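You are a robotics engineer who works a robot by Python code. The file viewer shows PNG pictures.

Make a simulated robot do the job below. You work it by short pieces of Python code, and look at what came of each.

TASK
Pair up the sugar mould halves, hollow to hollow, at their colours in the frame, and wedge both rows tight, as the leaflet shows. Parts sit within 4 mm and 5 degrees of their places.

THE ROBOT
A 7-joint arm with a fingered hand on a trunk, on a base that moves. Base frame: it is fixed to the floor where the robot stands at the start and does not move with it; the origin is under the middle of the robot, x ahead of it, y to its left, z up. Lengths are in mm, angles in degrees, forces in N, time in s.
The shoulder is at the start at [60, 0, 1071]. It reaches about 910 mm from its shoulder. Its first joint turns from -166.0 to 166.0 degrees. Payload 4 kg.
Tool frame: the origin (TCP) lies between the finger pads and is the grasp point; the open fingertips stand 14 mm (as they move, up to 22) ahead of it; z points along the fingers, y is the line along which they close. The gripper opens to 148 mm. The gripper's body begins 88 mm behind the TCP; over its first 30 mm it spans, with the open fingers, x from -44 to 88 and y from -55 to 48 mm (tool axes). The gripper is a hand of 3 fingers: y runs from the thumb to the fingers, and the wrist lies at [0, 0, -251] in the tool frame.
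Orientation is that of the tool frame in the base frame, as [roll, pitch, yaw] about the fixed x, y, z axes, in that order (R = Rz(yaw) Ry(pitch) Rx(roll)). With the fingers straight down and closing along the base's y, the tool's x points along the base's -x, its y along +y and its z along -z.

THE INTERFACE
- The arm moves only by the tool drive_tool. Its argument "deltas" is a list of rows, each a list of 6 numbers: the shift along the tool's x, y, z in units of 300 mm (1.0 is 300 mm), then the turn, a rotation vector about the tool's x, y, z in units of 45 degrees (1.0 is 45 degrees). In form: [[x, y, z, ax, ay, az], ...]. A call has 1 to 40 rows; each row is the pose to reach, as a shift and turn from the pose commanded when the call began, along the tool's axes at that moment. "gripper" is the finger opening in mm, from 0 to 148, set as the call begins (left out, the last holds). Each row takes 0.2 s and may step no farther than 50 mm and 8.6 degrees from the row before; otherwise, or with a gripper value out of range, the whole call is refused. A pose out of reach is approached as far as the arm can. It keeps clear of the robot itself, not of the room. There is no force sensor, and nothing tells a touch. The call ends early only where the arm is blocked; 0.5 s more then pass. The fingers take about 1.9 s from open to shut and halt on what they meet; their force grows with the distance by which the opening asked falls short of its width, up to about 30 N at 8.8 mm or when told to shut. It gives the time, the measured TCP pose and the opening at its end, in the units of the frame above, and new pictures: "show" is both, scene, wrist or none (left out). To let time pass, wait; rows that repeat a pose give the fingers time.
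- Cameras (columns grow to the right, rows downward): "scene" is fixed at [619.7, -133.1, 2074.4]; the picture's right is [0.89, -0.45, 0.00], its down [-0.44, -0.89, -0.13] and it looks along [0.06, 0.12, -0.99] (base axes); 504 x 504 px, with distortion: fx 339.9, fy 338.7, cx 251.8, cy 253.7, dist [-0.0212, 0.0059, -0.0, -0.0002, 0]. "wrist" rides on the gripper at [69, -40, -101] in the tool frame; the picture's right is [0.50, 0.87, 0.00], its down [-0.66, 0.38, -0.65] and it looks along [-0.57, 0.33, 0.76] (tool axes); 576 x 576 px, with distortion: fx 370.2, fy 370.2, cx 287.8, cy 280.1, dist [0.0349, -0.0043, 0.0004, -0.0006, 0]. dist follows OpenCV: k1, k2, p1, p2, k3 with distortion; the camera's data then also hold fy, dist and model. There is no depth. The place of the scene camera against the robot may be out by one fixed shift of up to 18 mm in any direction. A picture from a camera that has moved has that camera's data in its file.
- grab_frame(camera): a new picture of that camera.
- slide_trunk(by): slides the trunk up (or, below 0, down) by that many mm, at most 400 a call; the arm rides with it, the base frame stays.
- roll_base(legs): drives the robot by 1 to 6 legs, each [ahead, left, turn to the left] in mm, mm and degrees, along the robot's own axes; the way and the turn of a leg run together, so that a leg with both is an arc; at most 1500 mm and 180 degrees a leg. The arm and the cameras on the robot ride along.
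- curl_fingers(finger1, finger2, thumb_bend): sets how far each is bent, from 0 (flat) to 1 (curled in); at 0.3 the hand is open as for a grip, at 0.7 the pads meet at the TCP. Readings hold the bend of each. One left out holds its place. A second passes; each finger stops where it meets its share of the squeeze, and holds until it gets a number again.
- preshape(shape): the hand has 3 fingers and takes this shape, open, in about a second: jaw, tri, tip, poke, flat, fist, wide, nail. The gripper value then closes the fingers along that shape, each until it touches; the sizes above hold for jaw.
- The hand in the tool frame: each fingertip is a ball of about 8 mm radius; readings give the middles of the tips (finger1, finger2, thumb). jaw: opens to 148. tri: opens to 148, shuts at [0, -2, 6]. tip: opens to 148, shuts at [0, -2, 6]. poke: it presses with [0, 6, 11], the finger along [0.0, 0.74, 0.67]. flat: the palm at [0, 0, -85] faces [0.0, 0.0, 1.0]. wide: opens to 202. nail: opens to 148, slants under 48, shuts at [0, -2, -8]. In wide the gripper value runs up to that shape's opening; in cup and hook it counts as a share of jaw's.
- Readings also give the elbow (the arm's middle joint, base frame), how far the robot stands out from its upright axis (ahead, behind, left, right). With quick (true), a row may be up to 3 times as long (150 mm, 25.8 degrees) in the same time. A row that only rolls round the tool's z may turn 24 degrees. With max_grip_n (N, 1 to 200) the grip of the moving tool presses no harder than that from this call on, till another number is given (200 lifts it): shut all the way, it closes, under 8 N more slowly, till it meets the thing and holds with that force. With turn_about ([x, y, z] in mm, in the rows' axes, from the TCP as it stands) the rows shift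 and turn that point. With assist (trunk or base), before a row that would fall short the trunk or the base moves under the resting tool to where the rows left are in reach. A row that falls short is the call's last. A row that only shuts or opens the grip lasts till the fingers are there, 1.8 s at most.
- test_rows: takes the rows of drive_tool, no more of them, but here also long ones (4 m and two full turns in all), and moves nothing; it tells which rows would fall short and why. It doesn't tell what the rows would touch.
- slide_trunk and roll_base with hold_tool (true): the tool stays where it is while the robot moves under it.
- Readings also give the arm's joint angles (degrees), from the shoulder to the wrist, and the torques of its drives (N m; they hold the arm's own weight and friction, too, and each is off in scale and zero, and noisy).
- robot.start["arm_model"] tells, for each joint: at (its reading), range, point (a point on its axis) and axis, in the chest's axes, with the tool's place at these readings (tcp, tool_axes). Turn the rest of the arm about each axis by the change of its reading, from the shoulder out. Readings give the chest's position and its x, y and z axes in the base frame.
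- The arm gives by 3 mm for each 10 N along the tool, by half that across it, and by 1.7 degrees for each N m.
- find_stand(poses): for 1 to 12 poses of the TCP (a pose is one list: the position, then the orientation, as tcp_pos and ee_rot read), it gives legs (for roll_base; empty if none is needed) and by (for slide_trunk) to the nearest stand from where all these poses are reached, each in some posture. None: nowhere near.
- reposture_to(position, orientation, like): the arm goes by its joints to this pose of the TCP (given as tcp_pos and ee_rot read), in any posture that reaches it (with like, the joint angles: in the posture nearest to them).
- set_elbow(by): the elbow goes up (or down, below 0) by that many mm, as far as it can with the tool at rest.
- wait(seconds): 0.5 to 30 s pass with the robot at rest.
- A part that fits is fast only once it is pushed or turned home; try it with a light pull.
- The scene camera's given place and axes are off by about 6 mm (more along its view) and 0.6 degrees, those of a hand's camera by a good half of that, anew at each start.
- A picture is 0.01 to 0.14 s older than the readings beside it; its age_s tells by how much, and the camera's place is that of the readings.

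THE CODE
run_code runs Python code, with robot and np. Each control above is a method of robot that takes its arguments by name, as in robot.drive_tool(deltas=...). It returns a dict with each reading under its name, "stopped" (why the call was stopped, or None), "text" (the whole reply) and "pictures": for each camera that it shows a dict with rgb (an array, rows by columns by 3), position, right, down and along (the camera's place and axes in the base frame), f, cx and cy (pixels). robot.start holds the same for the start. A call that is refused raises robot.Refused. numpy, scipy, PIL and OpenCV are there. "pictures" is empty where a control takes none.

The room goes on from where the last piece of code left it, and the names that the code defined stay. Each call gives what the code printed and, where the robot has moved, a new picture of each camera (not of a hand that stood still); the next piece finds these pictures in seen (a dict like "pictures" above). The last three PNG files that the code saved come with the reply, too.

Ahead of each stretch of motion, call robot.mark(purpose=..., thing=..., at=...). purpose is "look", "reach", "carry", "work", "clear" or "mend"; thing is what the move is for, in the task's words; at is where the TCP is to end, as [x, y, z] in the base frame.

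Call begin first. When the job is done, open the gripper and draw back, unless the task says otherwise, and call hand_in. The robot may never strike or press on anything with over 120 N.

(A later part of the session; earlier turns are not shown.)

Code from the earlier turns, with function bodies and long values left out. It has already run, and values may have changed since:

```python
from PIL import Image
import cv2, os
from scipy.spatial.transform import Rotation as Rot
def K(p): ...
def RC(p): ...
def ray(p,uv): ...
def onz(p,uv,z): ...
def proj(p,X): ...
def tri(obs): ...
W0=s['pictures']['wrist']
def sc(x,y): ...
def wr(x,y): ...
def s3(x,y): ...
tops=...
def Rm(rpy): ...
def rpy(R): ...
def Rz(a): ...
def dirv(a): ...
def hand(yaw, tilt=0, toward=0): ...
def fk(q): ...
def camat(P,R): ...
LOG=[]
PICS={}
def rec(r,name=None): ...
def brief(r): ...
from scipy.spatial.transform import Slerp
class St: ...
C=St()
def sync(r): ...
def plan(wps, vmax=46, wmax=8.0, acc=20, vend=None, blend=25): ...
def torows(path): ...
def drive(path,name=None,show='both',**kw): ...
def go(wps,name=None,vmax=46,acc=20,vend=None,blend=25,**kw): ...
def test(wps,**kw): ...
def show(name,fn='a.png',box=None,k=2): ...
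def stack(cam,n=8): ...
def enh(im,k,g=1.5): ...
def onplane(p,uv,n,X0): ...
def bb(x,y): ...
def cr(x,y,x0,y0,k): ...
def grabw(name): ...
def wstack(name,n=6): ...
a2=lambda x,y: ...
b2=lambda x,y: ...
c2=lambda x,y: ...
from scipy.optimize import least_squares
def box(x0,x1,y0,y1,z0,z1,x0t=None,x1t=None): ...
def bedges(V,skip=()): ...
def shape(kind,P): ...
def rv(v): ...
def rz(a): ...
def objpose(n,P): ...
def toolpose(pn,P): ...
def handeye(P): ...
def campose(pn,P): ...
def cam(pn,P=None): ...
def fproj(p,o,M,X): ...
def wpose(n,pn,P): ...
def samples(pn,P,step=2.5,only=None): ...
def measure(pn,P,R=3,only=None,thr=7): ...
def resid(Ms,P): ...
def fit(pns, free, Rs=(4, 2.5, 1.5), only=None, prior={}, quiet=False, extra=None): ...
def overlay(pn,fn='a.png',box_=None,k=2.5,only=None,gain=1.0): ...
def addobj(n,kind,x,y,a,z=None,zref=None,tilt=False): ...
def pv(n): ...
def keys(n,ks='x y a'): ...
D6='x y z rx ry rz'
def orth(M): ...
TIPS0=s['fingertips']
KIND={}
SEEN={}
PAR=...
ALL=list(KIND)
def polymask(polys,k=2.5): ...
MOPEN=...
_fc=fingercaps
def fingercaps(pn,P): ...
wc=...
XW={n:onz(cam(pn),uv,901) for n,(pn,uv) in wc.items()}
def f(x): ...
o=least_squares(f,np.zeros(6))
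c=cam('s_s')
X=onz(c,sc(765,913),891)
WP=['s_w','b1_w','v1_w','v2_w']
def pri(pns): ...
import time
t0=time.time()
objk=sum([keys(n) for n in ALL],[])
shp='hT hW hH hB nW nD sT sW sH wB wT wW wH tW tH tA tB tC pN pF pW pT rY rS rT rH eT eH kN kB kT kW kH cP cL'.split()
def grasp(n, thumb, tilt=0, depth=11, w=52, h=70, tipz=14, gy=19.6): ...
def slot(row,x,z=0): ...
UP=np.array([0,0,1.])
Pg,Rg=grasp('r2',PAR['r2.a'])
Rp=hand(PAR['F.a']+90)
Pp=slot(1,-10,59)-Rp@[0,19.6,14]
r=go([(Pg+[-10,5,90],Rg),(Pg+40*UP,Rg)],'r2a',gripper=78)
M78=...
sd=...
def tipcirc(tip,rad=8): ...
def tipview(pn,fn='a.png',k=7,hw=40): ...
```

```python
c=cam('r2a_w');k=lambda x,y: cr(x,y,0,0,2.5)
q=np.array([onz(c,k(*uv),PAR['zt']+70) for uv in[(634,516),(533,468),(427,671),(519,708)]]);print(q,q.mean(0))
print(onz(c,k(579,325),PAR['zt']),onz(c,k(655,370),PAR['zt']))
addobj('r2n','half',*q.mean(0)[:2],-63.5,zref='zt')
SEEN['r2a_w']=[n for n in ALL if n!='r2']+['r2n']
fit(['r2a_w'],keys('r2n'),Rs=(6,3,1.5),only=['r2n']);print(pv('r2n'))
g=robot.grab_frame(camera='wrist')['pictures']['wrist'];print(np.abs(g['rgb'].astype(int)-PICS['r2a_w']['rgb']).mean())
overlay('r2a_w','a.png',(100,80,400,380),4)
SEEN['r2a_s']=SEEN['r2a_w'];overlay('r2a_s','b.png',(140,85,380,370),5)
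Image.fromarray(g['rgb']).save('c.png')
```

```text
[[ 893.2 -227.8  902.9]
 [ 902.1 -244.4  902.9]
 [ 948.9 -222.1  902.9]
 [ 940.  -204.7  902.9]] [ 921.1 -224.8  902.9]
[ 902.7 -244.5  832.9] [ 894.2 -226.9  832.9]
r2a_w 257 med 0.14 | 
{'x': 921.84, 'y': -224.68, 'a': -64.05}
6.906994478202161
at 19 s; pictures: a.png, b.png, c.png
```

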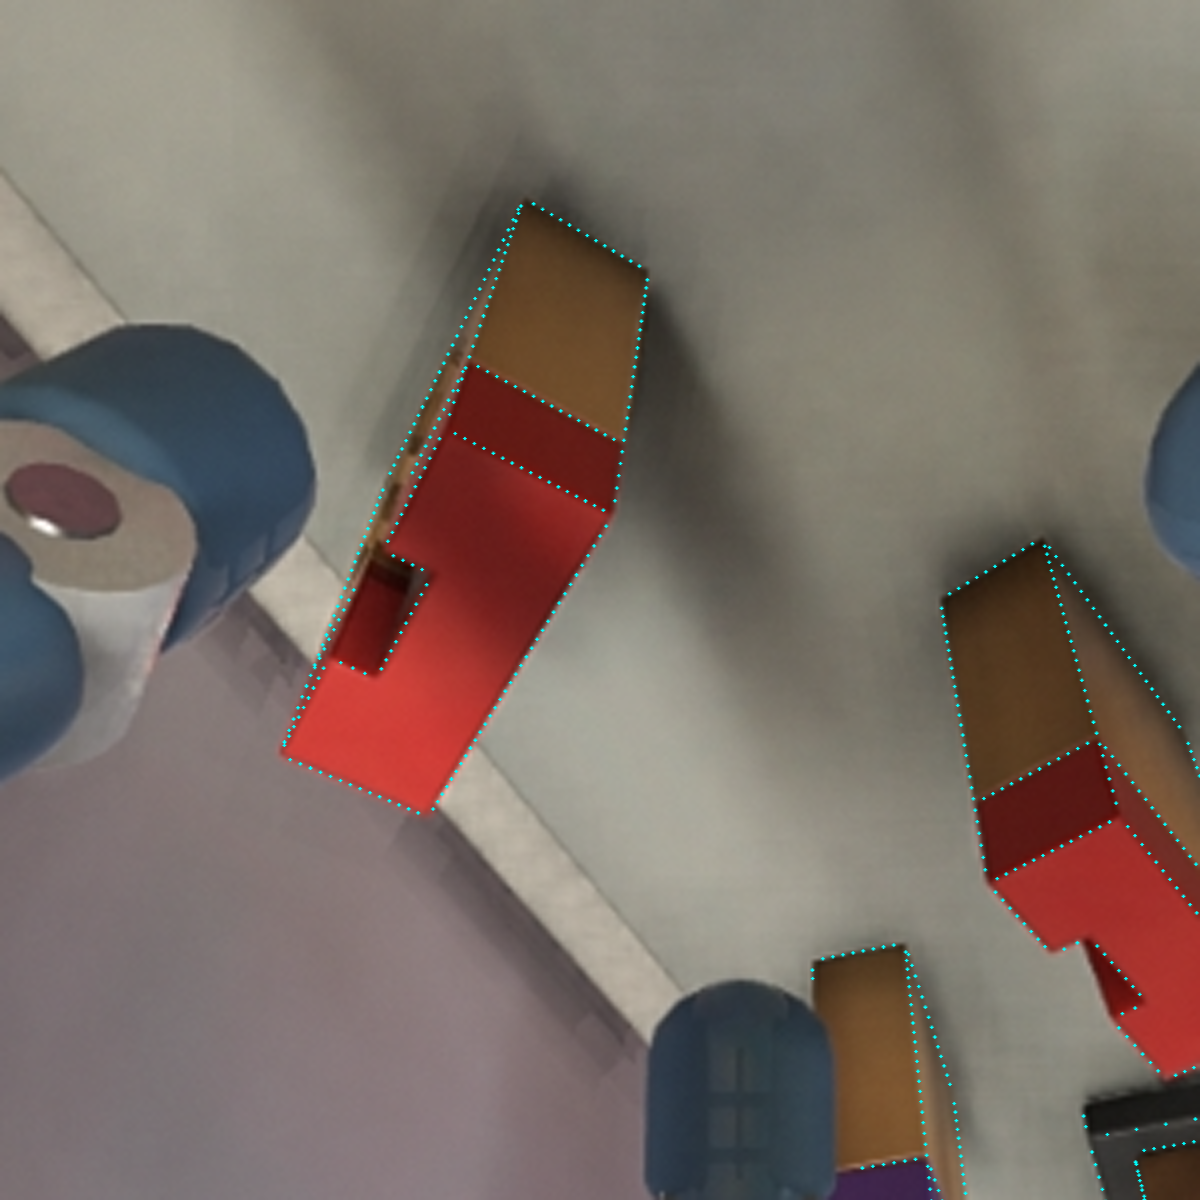

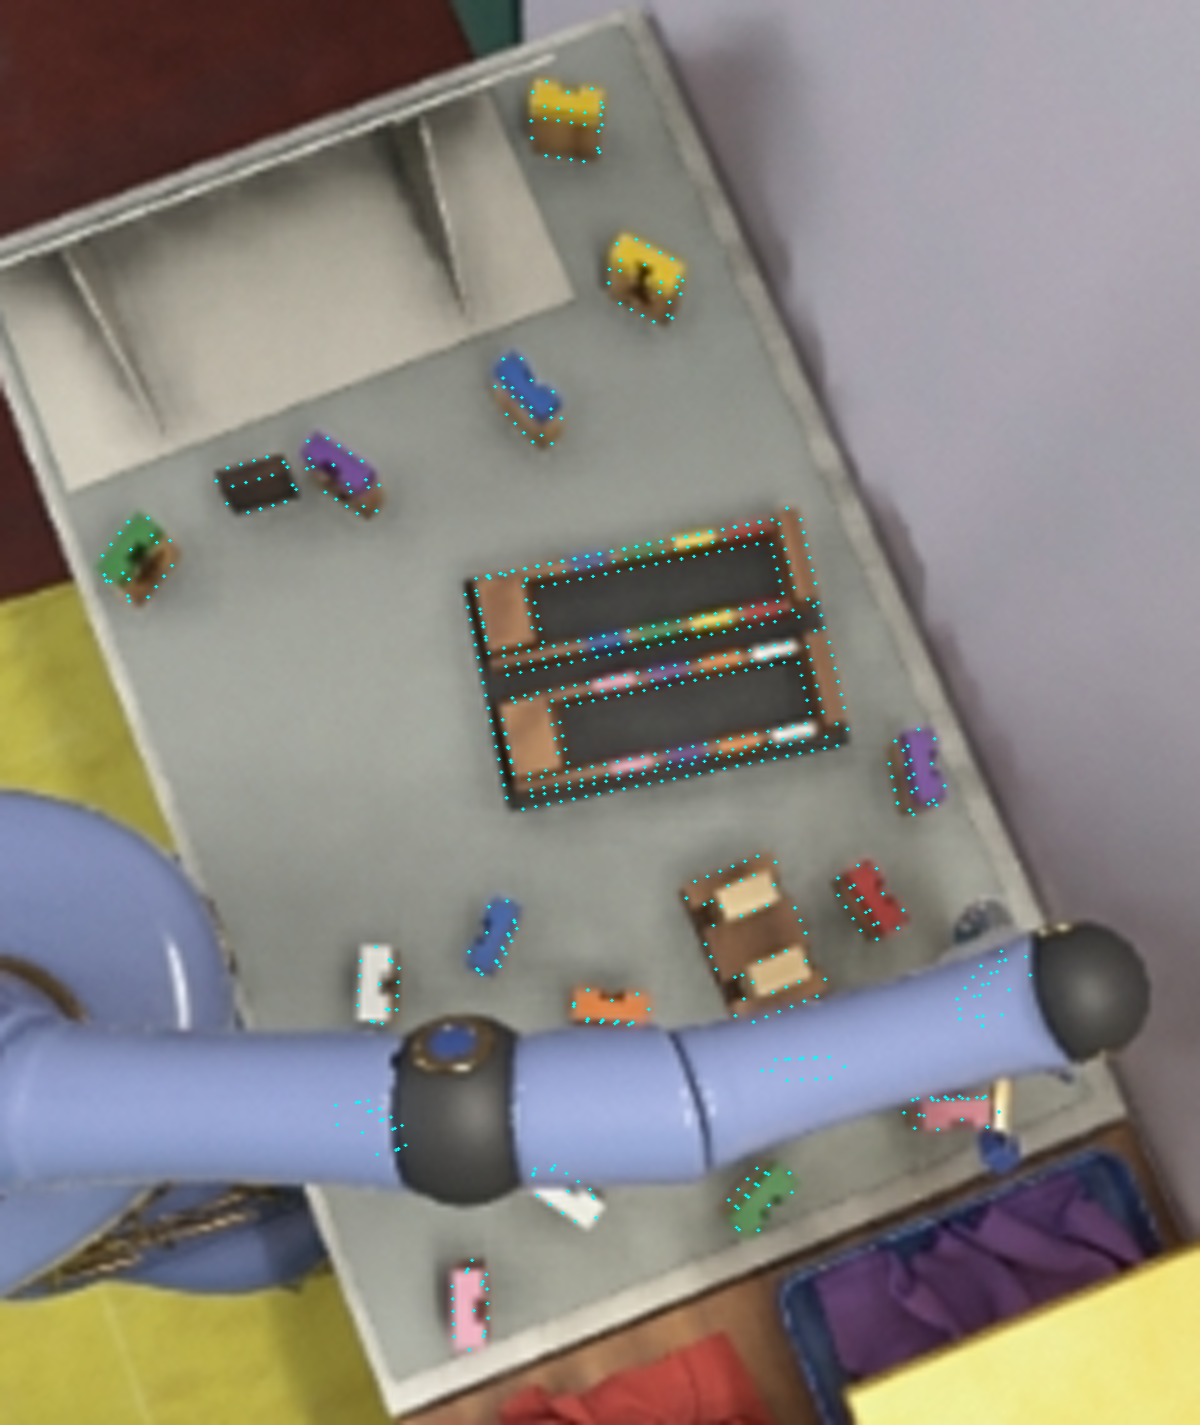

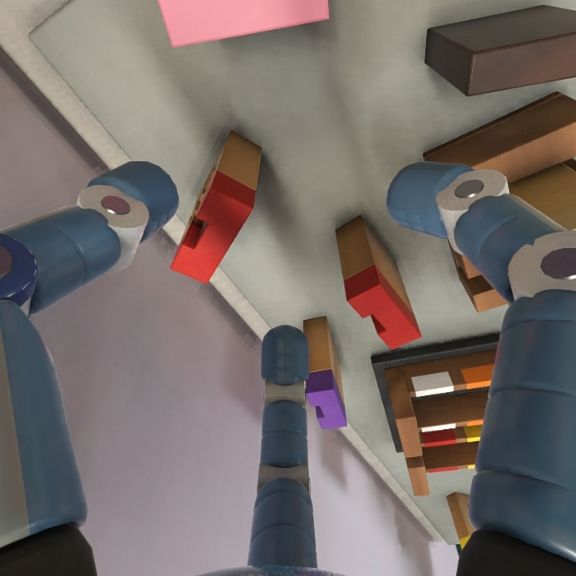

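```python
ALL[ALL.index('r2')]='r2n'
def grasp(n,thumb,tilt=0,depth=11,h=70,tipz=6,gy=20):
    R=hand(thumb-90,tilt,thumb+180);c=np.array([PAR[n+'.x'],PAR[n+'.y'],PAR['zt']+h-depth])
    return c-R@np.array([0,gy,tipz]),R
def resync(pn,w=0.6):
    T,R=toolpose(pn,PAR);e=T-C.P;er=Rot.from_matrix(R@C.R.T).as_rotvec()
    print('cmd error',e,np.round(np.degrees(er),2).tolist());C.P=C.P+w*e;C.R=Rot.from_rotvec(w*er).as_matrix()@C.R
resync('r2a_w')
def sweep(P0,y0,P1,y1,R1=None):
    n=int(np.ceil(abs(y1-y0)/90));return [(P0+(P1-P0)*i/n,hand(y0+(y1-y0)*i/n) if (i<n or R1 is None) else R1) for i in range(1,n+1)]
Pg,Rg=grasp('r1',PAR['r1.a'])
w=sweep(C.P,206.5,Pg+42*UP,PAR['r1.a']-90)+[(Pg,Rg)]
print(len(plan(w)));
try: test(w)
except Exception as e: print(e)
pp=plan(w,wmax=16);print(len(pp),robot.test_rows(deltas=torows(pp))['text'])
```

```text
cmd error [ 2.1 -1.   0.9] [-0.16, 0.19, 0.39]
39
would fall short: row 24, 25, 26, 27, 28, 29, 30, 31, 32, 33, 34, 35, 36, 37, 38, 39 (row 24: joint 7 at its end (1 is at the shoulder); short by 1.0 mm and 115.0 degrees; another posture of the arm reaches the last pose; with assist the robot looks for a place from which the rows are in reach)
fingertips at the last pose, as now bent (base frame): [[873.0, -168.0, 893.0], [867.0, -88.0, 893.0], [940.0, -123.0, 893.0]]
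21 would fall short: row 13, 14, 15, 16, 17, 18, 19, 20, 21 (row 13: joint 7 at its end (1 is at the shoulder); short by 2.0 mm and 109.0 degrees; another posture of the arm reaches the last pose; with assist the robot looks for a place from which the rows are in reach)
fingertips at the last pose, as now bent (base frame): [[873.0, -168.0, 893.0], [867.0, -88.0, 893.0], [940.0, -123.0, 893.0]]
at 19 s; pictures: scene, wrist
```

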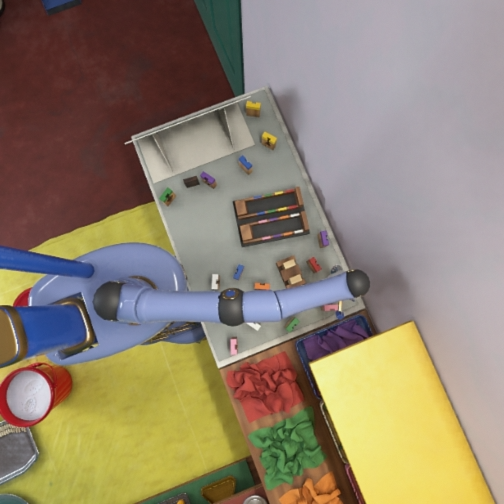

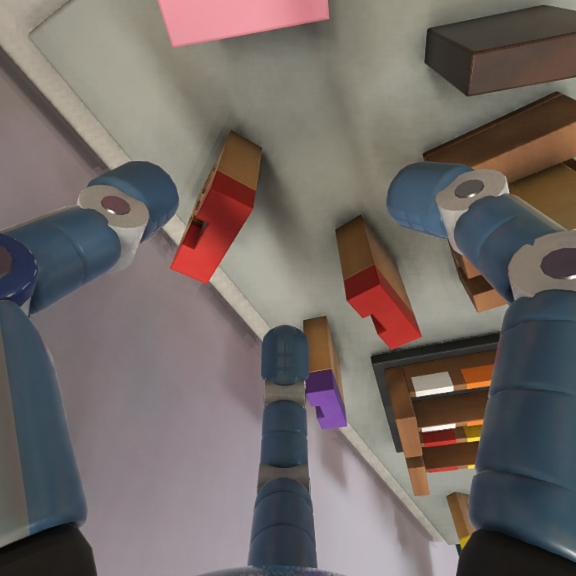

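```python
def torows(path):
    out=[];prev=np.zeros(3)
    for p,R in path:
        v=np.degrees(Rot.from_matrix(C.R.T@R).as_rotvec());a=np.linalg.norm(v)
        if a>1e-6:
            v2=v*(a-360)/a
            if np.linalg.norm(v2-prev)<np.linalg.norm(v-prev): v=v2
        prev=v;out.append(list(map(float,np.r_[C.R.T@(p-C.P)/300,v/45])))
    return out
test(w)
def ik(P,R,q0,chest,head):
    Pc=rz(-head)@(P-chest);Rc=rz(-head)@R
    def f(q):
        p,r,_=fk(q);return np.r_[p-Pc,100*Rot.from_matrix(r@Rc.T).as_rotvec(),0.002*(q-q0)]
    o=least_squares(f,np.array(q0,float));return o.x,np.abs(f(o.x)[:6]).max()
q=np.array(LOG[-1]['joint angles'])
for p_,R_ in plan(w)[::3]+[w[-1]]:
    q,e=ik(p_,R_,q,np.array([222,39.5,1144.5]),-5.5)
print(q,e)
```

```text
every row is in reach
fingertips at the last pose, as now bent (base frame): [[873.0, -168.0, 893.0], [867.0, -88.0, 893.0], [940.0, -123.0, 893.0]]
[  8.6  65.9  -1.7  48.1   1.7  66.  160.3] 1.8192313499519938e-05
at 19 s; pictures: scene, wrist
```

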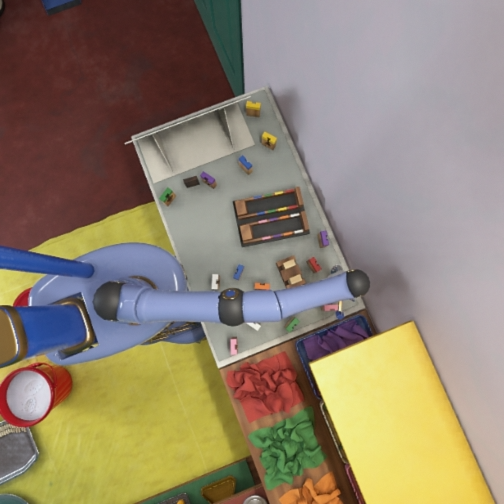

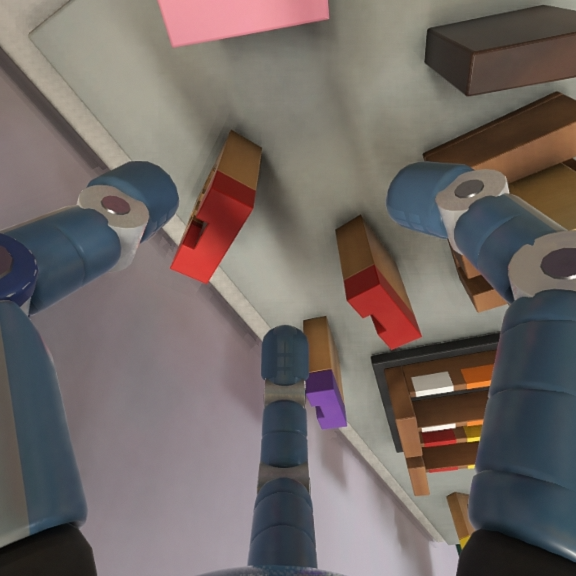

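```python
c=cam('r2a_w');c2_=cam('v2_w')
print('far corner in',tri([(c,wr(60,70)),(c2_,wr(12,35))]))
print('FL corner',tri([(cam('v1_w'),wr(484,700)),(c2_,wr(780,878)),(cam('s_s'),s3(803,260))]))
for uv in [(0,92),(190,318),(440,575),(525,675),(700,875),(868,1085)]: print(onz(c,wr(*uv),822))
print('shelf',tri([(cam('s_s'),s3(1242,962)),(cam('leaf_w'),wr(866,1006))]))
show('r2a_w','a.png',(0,0,300,380),4)
```

```text
far corner in (array([ 977.9, -338. ,  796. ]), [array([-1.2,  0.8]), array([ 0.7, -0.5])])
FL corner (array([1062.6,  590.9,  824.7]), [array([0.4, 0.1]), array([-0.3,  0.2]), array([-0. ,  0.1])])
[ 979.6 -338.   822. ]
[ 988.7 -274.   822. ]
[ 993.1 -149.   822. ]
[1000.1  -79.5  822. ]
[1018.5  134.6  822. ]
[1070.6  595.5  822. ]
shelf (array([ 979.7, -383.8, 1170.8]), [array([ 0.1, -0.1]), array([-0.2, -0.1])])
at 19 s; pictures: a.png
```

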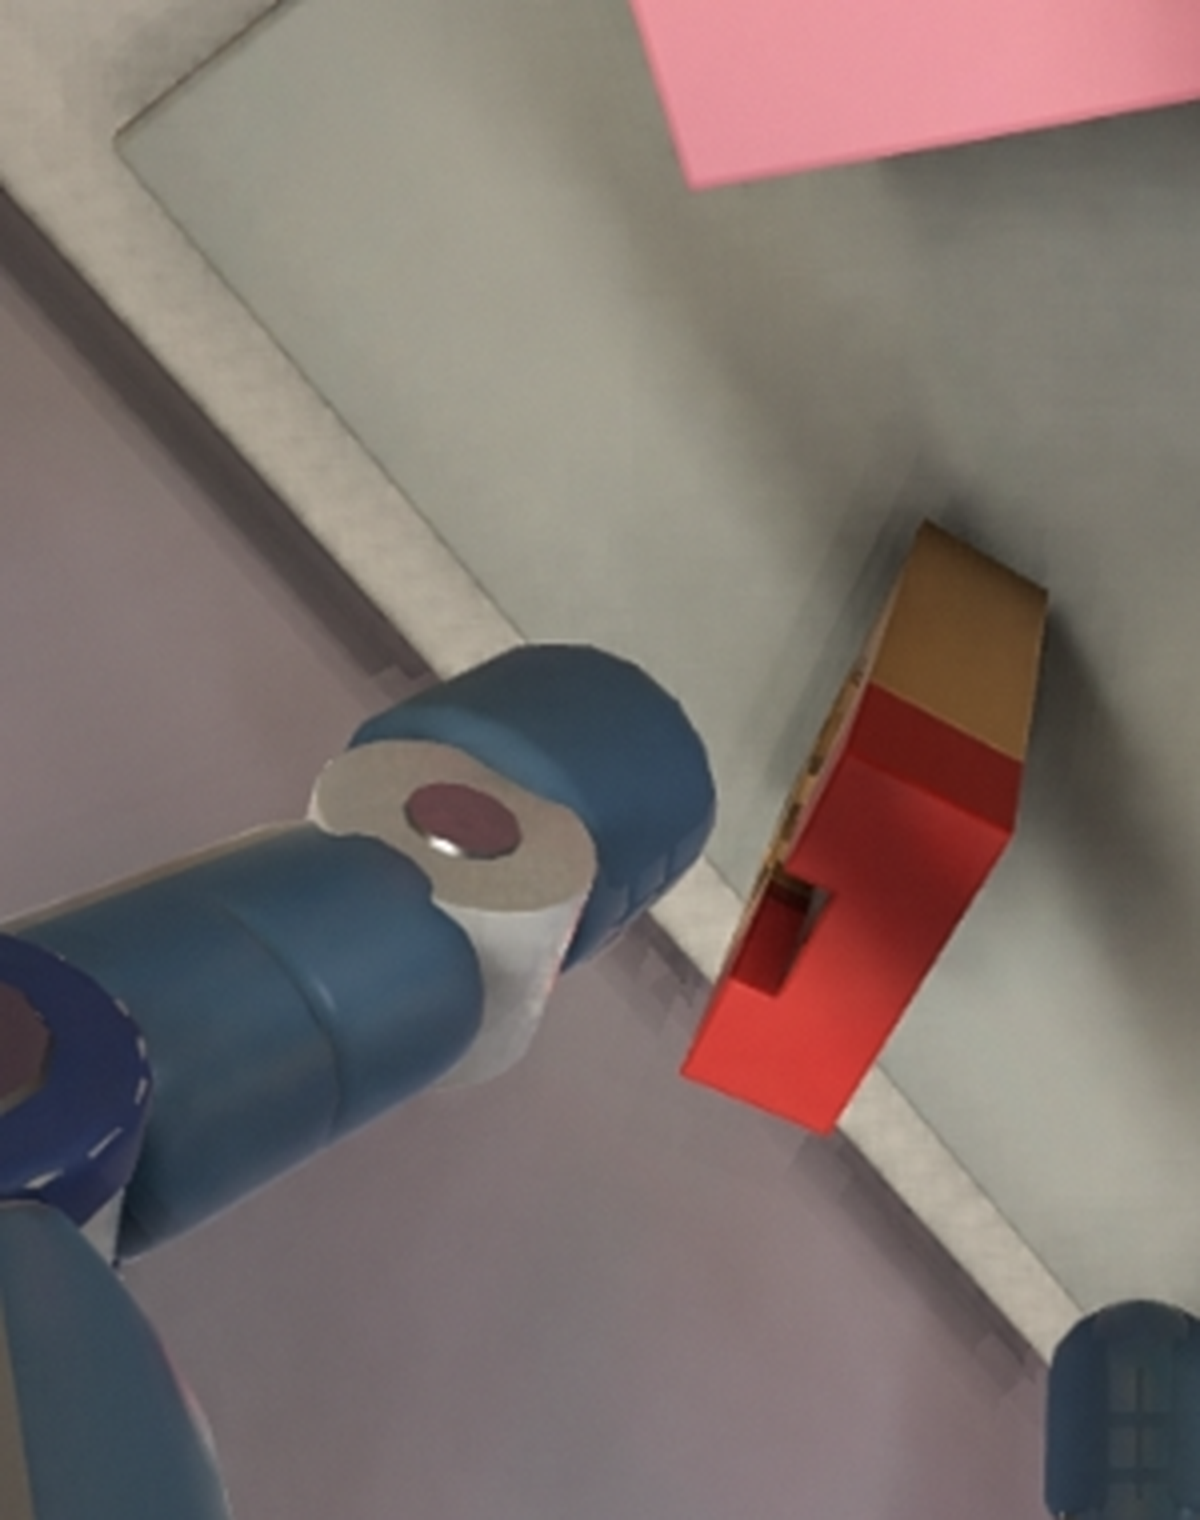

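```python
t_,M_=handeye(PAR);ct=dict(W0);ct['position']=t_;ct['right'],ct['down'],ct['along']=M_
n1=np.array([0.5,-0.866,0]);r1_=np.array([.866,.5,0])
for nm,uv,off in [('dist78',wr(938,375),10),('knuck78',wr(1128,527),12),('dist148',wr(1135,313),10)]:
    X=onplane(ct,uv,n1,n1*off);print(nm,X@r1_,X[2])
bp=[tri([(cam('s_s'),s3(752,289)),(cam('v1_w'),wr(449,903))]),tri([(cam('s_s'),s3(375,431)),(cam('leaf_w'),wr(268,820))])]
print(bp)
print('plate',onz(cam('v1_w'),wr(463,459),836),onz(cam('v1_w'),wr(612,634),836),onz(cam('b1_w'),cr(998,448,0,0,2.5),836),onz(cam('b1_w'),cr(1260,612,0,0,2.5),836))
print('rib',tri([(cam('v1_w'),wr(660,748)),(cam('s_s'),sc(460,152))]),onz(cam('v1_w'),wr(586,407),836),onz(cam('v1_w'),wr(718,590),836))
print('rib2',tri([(cam('b1_w'),cr(1103,931,0,0,2.5)),(cam('s_s'),sc(173,260))]),onz(cam('b1_w'),cr(912,582,0,0,2.5),836))
print('shelf near',onz(cam('s_s'),s3(930,1090),1171))
```

```text
dist78 58.18625327788838 -16.374288968630637
knuck78 61.84626645676882 -50.8056456908276
dist148 77.0583376966142 -20.79716966096717
[(array([ 905.5,  430.3, 1097.6]), [array([-0.1, -0.1]), array([-0.6, -0.3])]), (array([ 488.3,  469.1, 1095.2]), [array([-0.2, -0. ]), array([ 0.6, -0.2])])]
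plate [902.  391.4 836. ] [919.8 579.2 836. ] [483.7 429.4 836. ] [503.7 618.3 836. ]
rib (array([ 825.8,  465.1, 1040.9]), [array([-2.2, -0.3]), array([-0.6, -0.1])]) [818.3 408.5 836. ] [831.  587.6 836. ]
rib2 (array([ 575.1,  489.9, 1039. ]), [array([-2.2, -0.8]), array([-0.6, -0.4])]) [567.6 433.9 836. ]
shelf near [ 680.1 -354.  1171. ]
at 19 s; pictures: none, as the robot has not moved
```

```python
from scipy.spatial import cKDTree
def quadpts(a,b,c,d,st=3):
    a,b,c,d=map(lambda x:np.array(x,float),(a,b,c,d));n=int(max(np.linalg.norm(b-a),np.linalg.norm(c-d))/st)+2;m=int(max(np.linalg.norm(d-a),np.linalg.norm(c-b))/st)+2
    u,v=np.meshgrid(np.linspace(0,1,n),np.linspace(0,1,m));u=u.ravel()[:,None];v=v.ravel()[:,None]
    return (a*(1-u)+b*u)*(1-v)+(d*(1-u)+c*u)*v
BOARD=cKDTree(np.vstack([quadpts((503.7,618.3,836),(919.8,579.2,836),(905.5,430.3,1097),(488.3,469.1,1096)),
  quadpts((818,408,836),(831,588,836),(822,467,1041),(822,467,1041)),quadpts((567.6,434,836),(584,611,836),(572,490,1040),(572,490,1040))]))
SHELF=cKDTree(np.vstack([quadpts((680,-354,1171),(980,-384,1171),(970,-500,1171),(670,-470,1171)),quadpts((680,-354,1150),(980,-384,1150),(970,-500,1150),(670,-470,1150))]))
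def handsph(op=78,ops=None):
    S=[];ops=ops or [op]*3
    for a,o,nm in zip((30,150,270),ops,('f1','f2','th')):
        d=dirv(a);r=o/2+8;rj=58+(r-46.4)*0.55
        pts=[(r,6,9),(rj,-17,12),(63,-51,14),(42,-90,14)]
        for (r0,z0,a0),(r1,z1,a1) in zip(pts[:-1],pts[1:]):
            for t in (0,.33,.66): S.append((*(d*(r0+(r1-r0)*t)+[0,0,z0+(z1-z0)*t]),a0+(a1-a0)*t,nm))
    for z in (-100,-115,-130):
        for a in range(0,360,30): S.append((*(dirv(a)*36+[0,0,z]),14,'body'))
    for z in range(-160,-260,-18): S.append((0,0,z,46,'wrist'))
    S.append((70,-40,-103,19,'cam'))
    for t in (.2,.4,.6,.8): S.append((70*(1-t)+30*t,-40*(1-t)-17*t,-105-60*t,12,'cam'))
    return np.array([x[:4] for x in S],float),[x[4] for x in S]
def objdist(n,X):
    Vs,_=shape(KIND[n],PAR);t,R=objpose(n,PAR);Y=(X-t)@R;d=np.full(len(X),1e9)
    for V in Vs:
        lo,hi=V.min(0),V.max(0);q=np.maximum(lo-Y,Y-hi);d=np.minimum(d,np.linalg.norm(np.maximum(q,0),axis=1)+np.minimum(q.max(1),0))
    return d
def clear(path,op=78,skip=(),held=None,lim=25,ops=None,dense=True):
    S,nm=handsph(op,ops);nm=list(nm)
    if held is not None:
        S=np.vstack([S,np.c_[held,np.zeros(len(held))]]);nm+=['held']*len(held)
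    if dense:
        pp=[(C.P,C.R)]+list(path);path=[]
        for (p0,r0),(p1,r1) in zip(pp[:-1],pp[1:]):
            for t in (.25,.5,.75,1): path.append((p0+(p1-p0)*t,Slerp([0,1],Rot.from_matrix([r0,r1]))(t).as_matrix()))
    X=np.vstack([S[:,:3]@R.T+p for p,R in path]);rad=np.tile(S[:,3],len(path))
    D={'wall':(1007+0.092*X[:,1]-X[:,0])*.996,'board':BOARD.query(X)[0]-2,'shelf':SHELF.query(X)[0],'table':X[:,2]-PAR['zt']}
    for n in ALL:
        if n not in skip: D[n]=objdist(n,X)
    out={}
    for k,d in D.items():
        d=d-rad;i=d.argmin()
        if d[i]<lim: out[k]=(round(float(d[i]),1),nm[i%len(S)],int(i//len(S))//(4 if dense else 1))
    return out
Pg,Rg=grasp('r1',PAR['r1.a'])
w=[(np.array([865,-190,950.]),hand(130)),(np.array([860,-160,950.]),hand(50)),(np.array([872,-138,946.]),hand(-30)),(Pg+38*UP,Rg)]
pp=plan(w,wmax=15,vmax=46);print(len(pp),clear(pp),robot.test_rows(deltas=torows(pp))['text'])
```

```text
21 {'wall': (17.7, 'cam', 17), 'r1': (21.3, 'f2', 19), 'k1': (18.4, 'th', 9)} every row is in reach
fingertips at the last pose, as now bent (base frame): [[873.0, -168.0, 931.0], [867.0, -88.0, 931.0], [940.0, -123.0, 931.0]]
at 19 s; pictures: scene, wrist
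```

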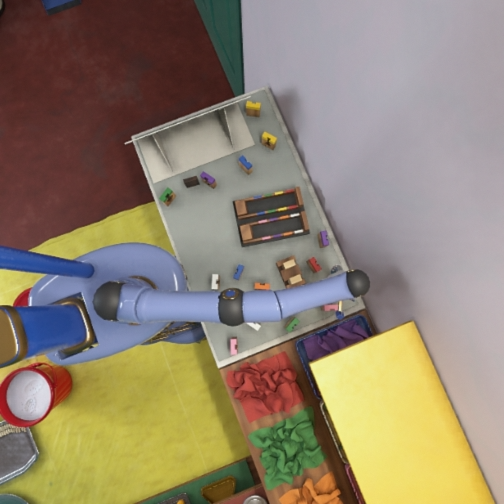

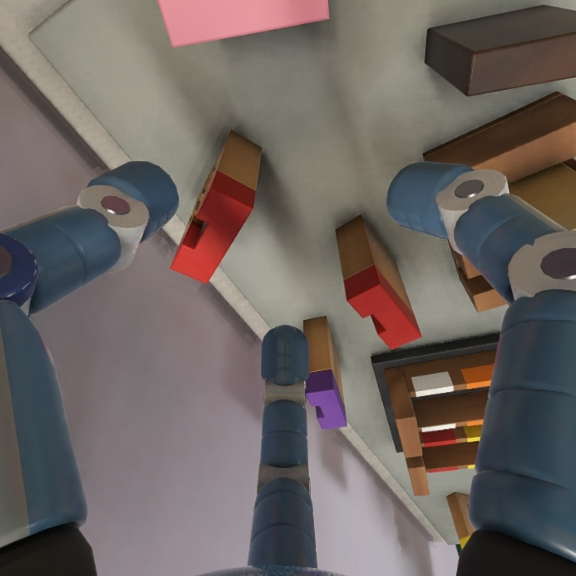

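```python
w=[(np.array([865,-190,952.]),hand(130)),(np.array([855,-160,952.]),hand(50)),(np.array([864,-137,948.]),hand(-45)),(Pg+38*UP,Rg)]
pp=plan(w,wmax=15);print(len(pp),clear(pp))
robot.mark(purpose='reach',thing='red mould half',at=Pg.round().tolist())
r=drive(pp,'r1a',quick=True)
def locate(pn,mask=None,free=(),only=None,Rs=(7,4,2,1.5),extra=()):
    p=PICS[pn];p['tips']=LOG[-1]['fingertips'];SEEN[pn]=list(ALL)+list(extra)
    if mask is not None: p['mask']=mask
    pr={k:(0,v[1]*1.5) for k,v in pri([pn]).items()}
    ref=[n for n in (only or ALL) if n not in free]
    fit([pn],keys(pn,D6),Rs=Rs[:-1],prior=pr,only=ref,quiet=True)
    old={n:pv(n) for n in free}
    fit([pn],keys(pn,D6)+sum([keys(n) for n in free],[]),Rs=Rs[1:],prior=pr,only=ref+list(free))
    print(pn,pv(pn))
    for n in free: print(n,old[n],'->',pv(n))
locate('r1a_w',M78,['r1']);resync('r1a_w');overlay('r1a_w',k=2)
```

```text
21 {'r1': (21.8, 'f2', 20), 'k1': (17.4, 'f2', 15), 'k2': (22.3, 'f2', 18)}
t 23.9 tcp [892.7, -126.6, 937.8] err [-0.6  1.   1.9] [0.19, 0.11, -0.11] open 77.3 q [6.0, 62.8, -8.3, 47.7, 8.1, 69.9, 157.9] chest [222.7, 41.1, 1143.0]
r1a_w 1754 med 0.20 | 
r1a_w {'x': -0.76, 'y': 0.63, 'z': -0.15, 'rx': 0.01, 'ry': -0.07, 'rz': -0.06}
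r1 {'x': 873.36, 'y': -129.07, 'a': 4.21} -> {'x': 873.31, 'y': -129.06, 'a': 4.16}
cmd error [-1.4  1.6  1.8] [0.2, 0.04, -0.17]
at 24 s; pictures: scene, wrist, a.png
```

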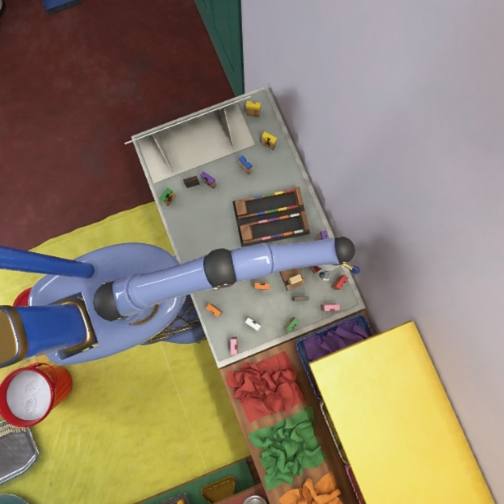

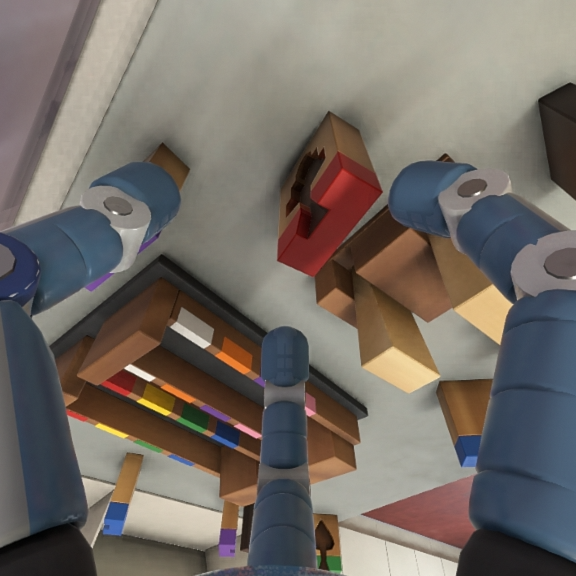

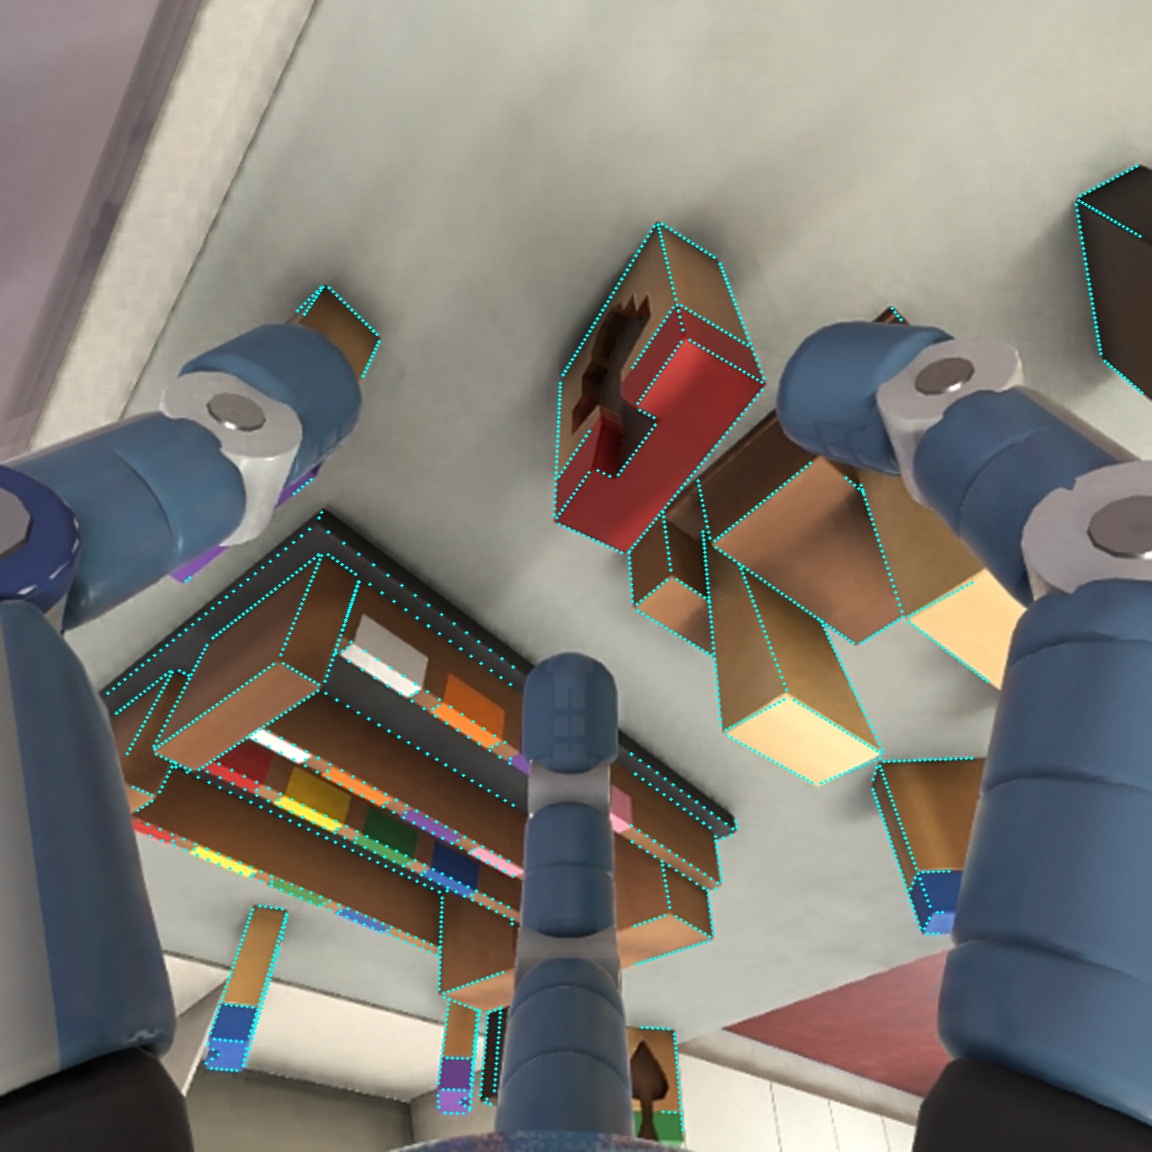

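```python
WP.append('r1a_w')
def BA(pns,more=[],Rs=(2,1.5)):
    objs=sorted(set(sum([SEEN[p] for p in pns],[])))
    ks=sum([[k for k in PAR if k.startswith(n+'.')] for n in objs],[])
    return fit(pns,ks+sum([keys(n,D6) for n in pns if n.endswith('_w')],[])+keys('sc',D6)+keys('he',D6)+['zt']+more,Rs=Rs,prior=pri([p for p in pns if p.endswith('_w')]))
sd=BA(WP+['s_s'],shp)
print({k:round(float(PAR[k]),1) for k in shp+['zt']})
for n in ['r1','F','k1','k2']+WP+['he']: print(n,pv(n))
resync('r1a_w',1.0)
Pg,Rg=grasp('r1',PAR['r1.a'],gy=19.8);print(Pg,clear([(Pg,Rg)]))
```

```text
s_w 1781 med 0.13 | b1_w 1188 med 0.16 | v1_w 781 med 0.14 | v2_w 2096 med 0.12 | r2a_w 1276 med 0.13 | r1a_w 1765 med 0.17 | s_s 798 med 0.18 | 
{'hT': 19.9, 'hW': 51.9, 'hH': 69.9, 'hB': 16.6, 'nW': 17.2, 'nD': 5.9, 'sT': 14.5, 'sW': 50.9, 'sH': 59.6, 'wB': 8.8, 'wT': 23.0, 'wW': 39.4, 'wH': 81.5, 'tW': 69.6, 'tH': 35.5, 'tA': 20.1, 'tB': 36.8, 'tC': 54.7, 'pN': 234.3, 'pF': 24.6, 'pW': 90.2, 'pT': 9.1, 'rY': 47.0, 'rS': 53.7, 'rT': 8.0, 'rH': 27.8, 'eT': 15.6, 'eH': 49.2, 'kN': 225.8, 'kB': 184.4, 'kT': 191.8, 'kW': 53.0, 'kH': 49.7, 'cP': 40.1, 'cL': 30.0, 'zt': 832.9}
r1 {'x': 874.01, 'y': -128.97, 'a': 4.21}
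F {'x': 923.59, 'y': 75.29, 'a': -15.53, 'z': 844.85}
k1 {'x': 785.96, 'y': -139.62, 'a': 84.69, 'z': 836.21, 'rx': 0.09, 'ry': 5.1}
k2 {'x': 791.13, 'y': -81.92, 'a': 84.49, 'z': 836.41, 'rx': 0.24, 'ry': 4.29}
s_w {'x': 0.76, 'y': 0.67, 'z': 0.53, 'rx': -0.12, 'ry': -0.09, 'rz': -0.04}
b1_w {'x': -0.36, 'y': 0.15, 'z': -0.31, 'rx': 0.06, 'ry': 0.07, 'rz': 0.07}
v1_w {'x': -0.91, 'y': 0.2, 'z': -0.11, 'rx': 0.05, 'ry': 0.1, 'rz': -0.04}
v2_w {'x': 0.88, 'y': 0.04, 'z': -0.19, 'rx': 0.01, 'ry': -0.03, 'rz': 0.1}
r2a_w {'x': -0.29, 'y': -1.17, 'z': 0.12, 'rx': 0.07, 'ry': -0.05, 'rz': -0.03}
r1a_w {'x': -0.11, 'y': 0.12, 'z': -0.14, 'rx': -0.0, 'ry': -0.07, 'rz': -0.05}
he {'x': 0.87, 'y': 0.86, 'z': 0.41, 'rx': 0.11, 'ry': -0.29, 'rz': -0.07}
cmd error [0.1 0.1 0.7] [0.07, 0.02, -0.06]
[ 893.8 -127.5  897.9] {'wall': (24.9, 'th', 0), 'v2': (23.7, 'th', 0), 'r1': (5.5, 'f1', 0)}
at 24 s; pictures: none, as the robot has not moved
```

```python
r=go([(Pg,Rg)],acc=14,vend=10)
r=drive([(C.P,C.R)],'r1g',gripper=54,max_grip_n=15);print(r['fingertips'],r['bend'],r['text'][-300:])
show('r1g_w')
```

```text
t 25.0 tcp [892.8, -128.2, 896.8] err [-1.  -0.7 -1.1] [-0.18, -0.31, -0.01] open 77.3 q [6.9, 66.2, -6.0, 48.7, 6.0, 65.0, 158.5] chest [221.9, 41.2, 1148.3]
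t 26.5 tcp [893.0, -127.9, 896.8] err [-0.8 -0.4 -1.1] [-0.18, -0.31, -0.01] open 55.1 q [6.9, 66.2, -6.0, 48.7, 6.1, 65.0, 158.5] chest [221.9, 41.4, 1148.4]
[[32.4, 16.7, 6.1], [-31.9, 17.3, 5.7], [0.0, -34.1, 6.0]] [0.54, 0.55, 0.55]  allow a turn about the tool's z of: [20.0, -350.0]
trunk travel left (down, up): [-578.0, 12.0]
robot x, y, heading: [221.6, 42.2, -5.6]
stands out: [758.0, 318.0, 325.0, 319.0]
chest position: [221.9, 41.4, 1148.4]
chest axes: [[0.9954, -0.0961, 0.0], [0.0961, 0.9954, -0.0001], [0.0, 0.0001, 1.0]]
at 26 s; pictures: scene, wrist, a.png
```

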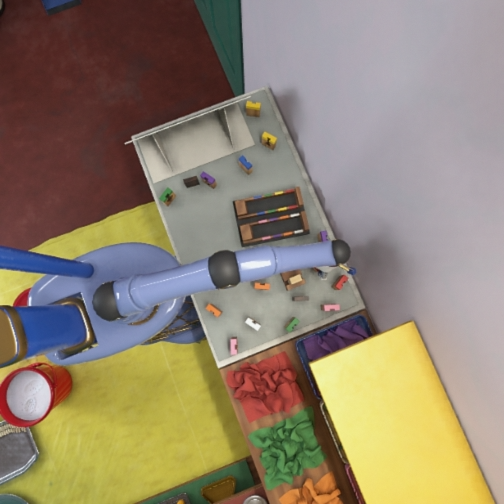

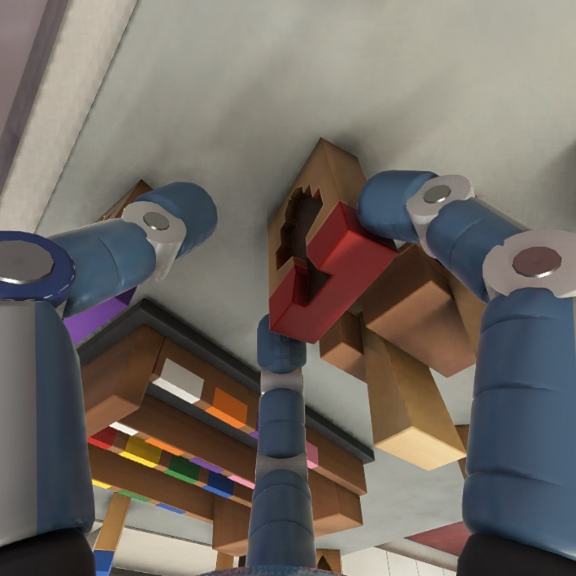

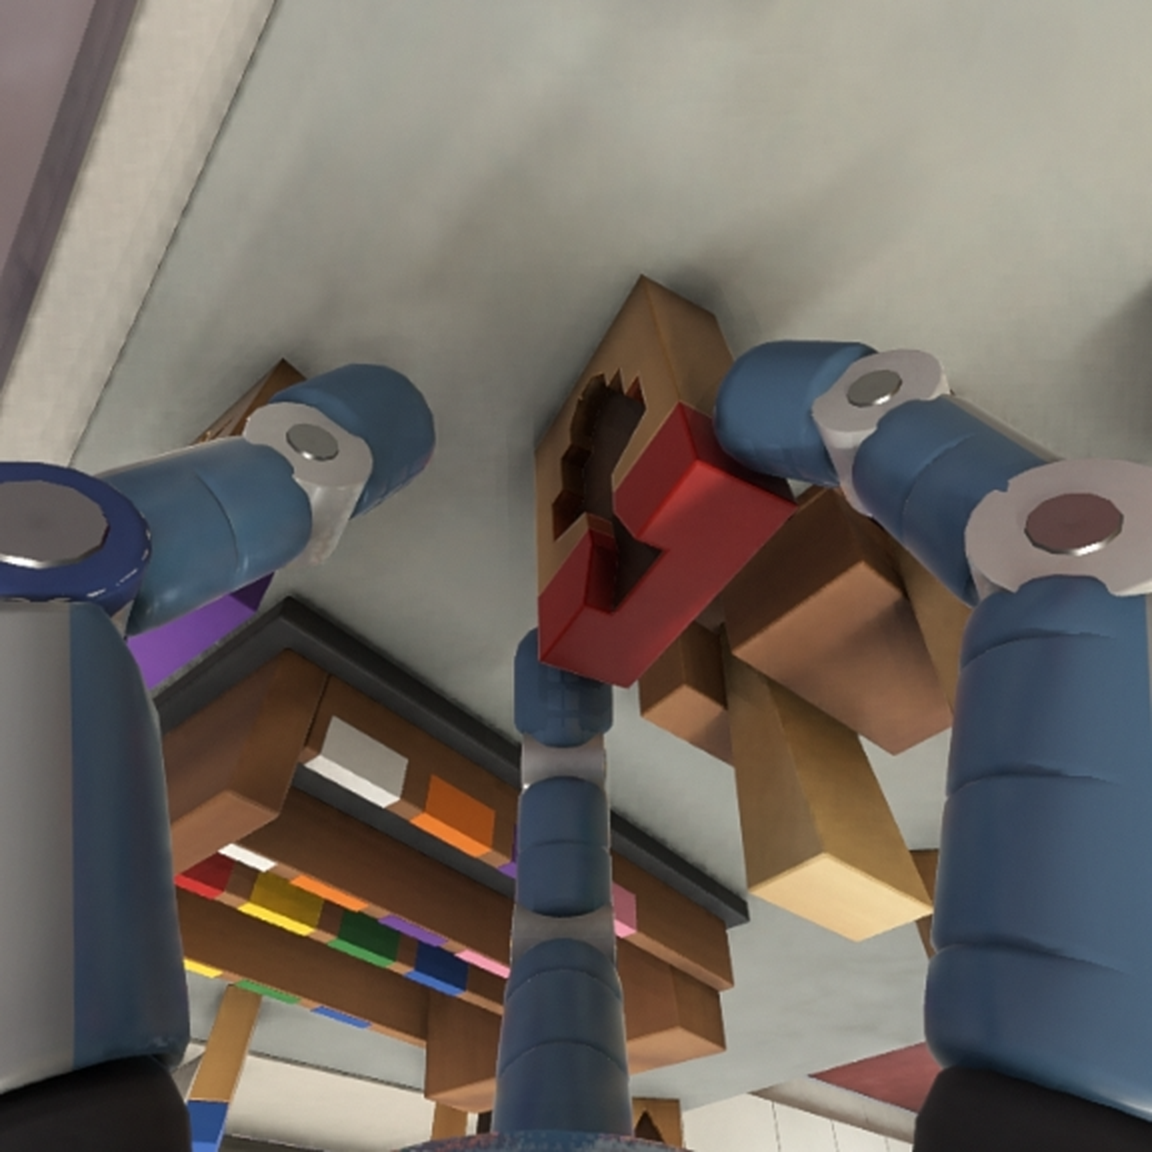

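```python
MG=polymask([[(0,458),(95,465),(245,432),(250,410),(290,385),(350,360),(405,372),(438,420),(425,470),(360,515),(325,565),(295,560),(130,635),(165,720),(192,1040),(200,1152),(0,1152)],
 [(1152,458),(1050,455),(950,395),(945,355),(875,338),(760,338),(718,380),(712,430),(740,465),(830,485),(880,540),(975,605),(945,790),(922,1040),(905,1152),(1152,1152)],
 [(560,690),(530,645),(512,660),(515,900),(490,1135),(420,1152),(720,1152),(635,1130),(615,900),(615,700)]],k=2)
def newobj(n,old,tilt=True):
    addobj(n,KIND[old],PAR[old+'.x'],PAR[old+'.y'],PAR[old+'.a'],z=objpose(old,PAR)[0][2],tilt=tilt)
    if old+'.rx' in PAR and tilt: PAR[n+'.rx']=PAR[old+'.rx'];PAR[n+'.ry']=PAR[old+'.ry']
P6='x y z a rx ry'
pn='r1g_w';PICS[pn]['mask']=MG;newobj('r1h','r1');SEEN[pn]=[n for n in ALL if n!='r1']+['r1h']
pr={k:(0,v[1]*1.5) for k,v in pri([pn]).items()}
fit([pn],keys(pn,D6),Rs=(6,3,1.5),prior=pr,only=[n for n in ALL if n!='r1'])
sd=fit([pn],keys('r1h',P6),Rs=(12,8,4,2,1.5),only=['r1h']);print(pv(pn),pv('r1'),pv('r1h'),{k:round(float(v),2) for k,v in sd.items()})
T,R=toolpose(pn,PAR);t,Ro=objpose('r1h',PAR);print('in tool: bottom',R.T@(t-T),'grip pt',R.T@(t+Ro@[0,0,59]-T))
overlay(pn,k=4,box_=(200,100,480,400))
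```

```text
r1g_w 1054 med 0.23 | 
r1g_w 199 med 0.26 | 
{'x': 0.5, 'y': 0.12, 'z': 0.06, 'rx': 0.1, 'ry': 0.11, 'rz': -0.07} {'x': 874.01, 'y': -128.97, 'a': 4.21} {'x': 878.75, 'y': -128.86, 'a': 5.59, 'z': 833.92, 'rx': 0.03, 'ry': -1.49} {'r1h.x': 0.26, 'r1h.y': 0.14, 'r1h.z': 0.19, 'r1h.a': 0.15, 'r1h.rx': 0.09, 'r1h.ry': 0.25}
in tool: bottom [-0.1 15.  62.9] grip pt [ 0.1 16.3  3.9]
at 26 s; pictures: a.png
```

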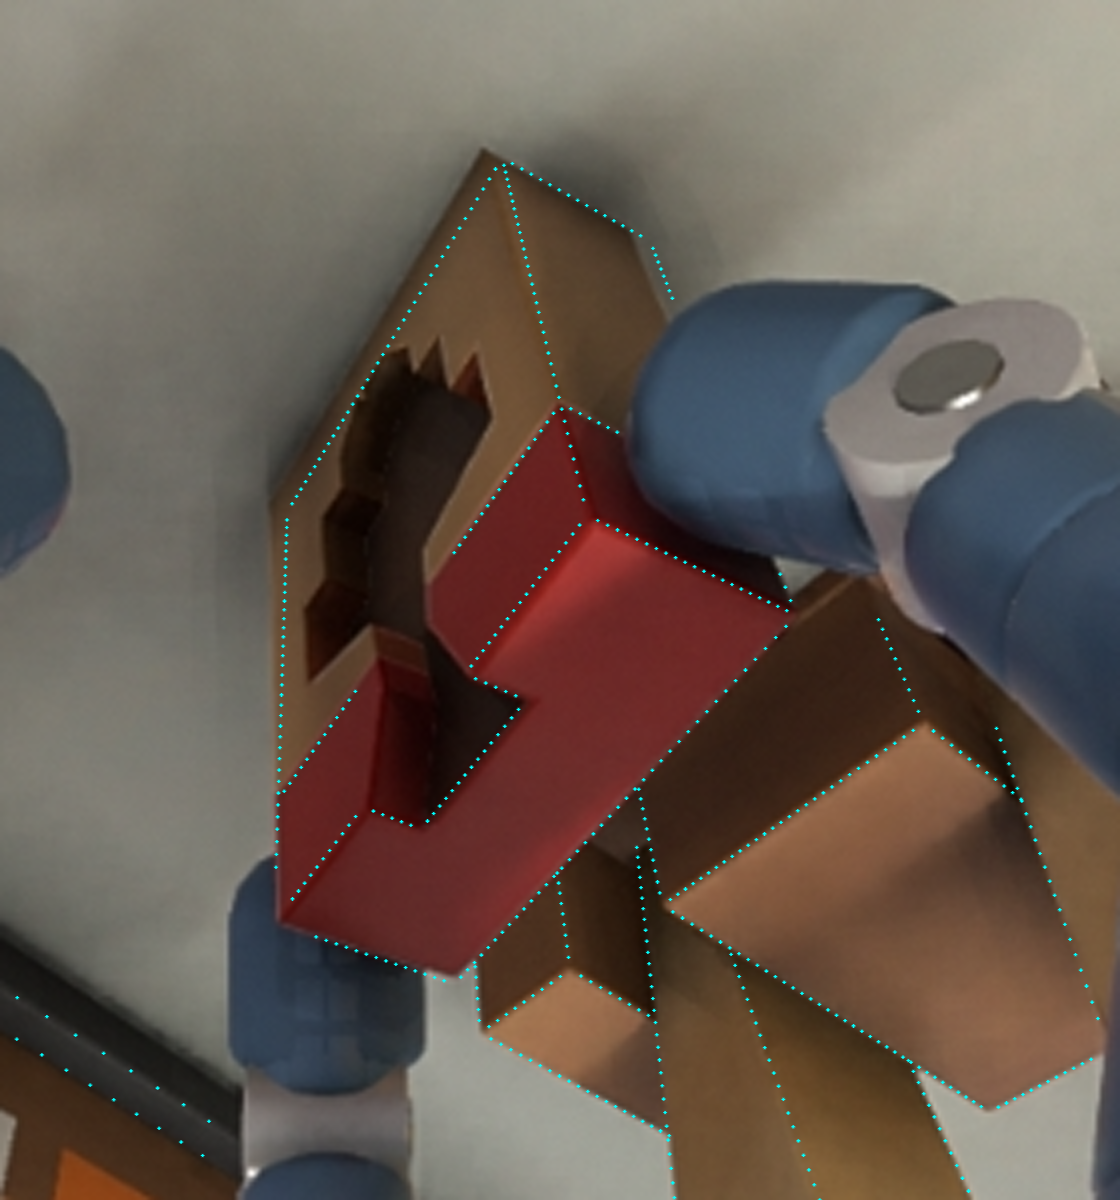

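```python
def score(pn,n):
    Ms=measure(pn,PAR,1.5,[n],thr=4);S=samples(pn,PAR,only=[n])
    if not Ms: return 0
    r=resid(Ms,PAR)[0]/np.maximum(Ms[0][6],1e-3);return float((np.exp(-(r/0.6)**2)*np.sqrt(Ms[0][6])).sum()/len(S[n][0]))
def fitheld(pn,n,tilts=(-6,-3,0,3,6),zs=(0,),piv=59):
    base={k:PAR[k] for k in keys(n,P6)};best=None
    for d in tilts:
      for dz in zs:
        PAR.update(base);t,Ro=objpose(n,PAR);g=t+Ro@[0,0,piv];PAR[n+'.ry']+=d;_,R2=objpose(n,PAR);t2=g-R2@[0,0,piv]
        PAR[n+'.x'],PAR[n+'.y'],PAR[n+'.z']=t2+[0,0,dz]
        fit([pn],keys(n,P6),Rs=(8,4,2,1.5),only=[n],quiet=True);sc_=score(pn,n)
        if best is None or sc_>best[0]: best=(sc_,{k:PAR[k] for k in base})
    PAR.update(best[1]);T,R=toolpose(pn,PAR);t,Ro=objpose(n,PAR)
    print('score %.2f'%best[0],pv(n),'in tool: bottom',R.T@(t-T),'grip',R.T@(t+Ro@[0,0,piv]-T))
    return R.T@(t-T),R.T@Ro
tb,Rb=fitheld(pn,'r1h',zs=(-2,0,2));print(np.round(Rb,3).tolist())
overlay(pn,k=4,box_=(200,100,480,400))
```

```text
score 0.63 {'x': 881.27, 'y': -128.48, 'a': 5.42, 'z': 833.56, 'rx': -0.03, 'ry': -4.12} in tool: bottom [-0.3 12.5 63.3] grip [-0.1 16.5  4.4]
[[-0.022, -1.0, 0.003], [-0.997, 0.022, 0.068], [-0.068, -0.001, -0.998]]
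at 26 s; pictures: a.png
```

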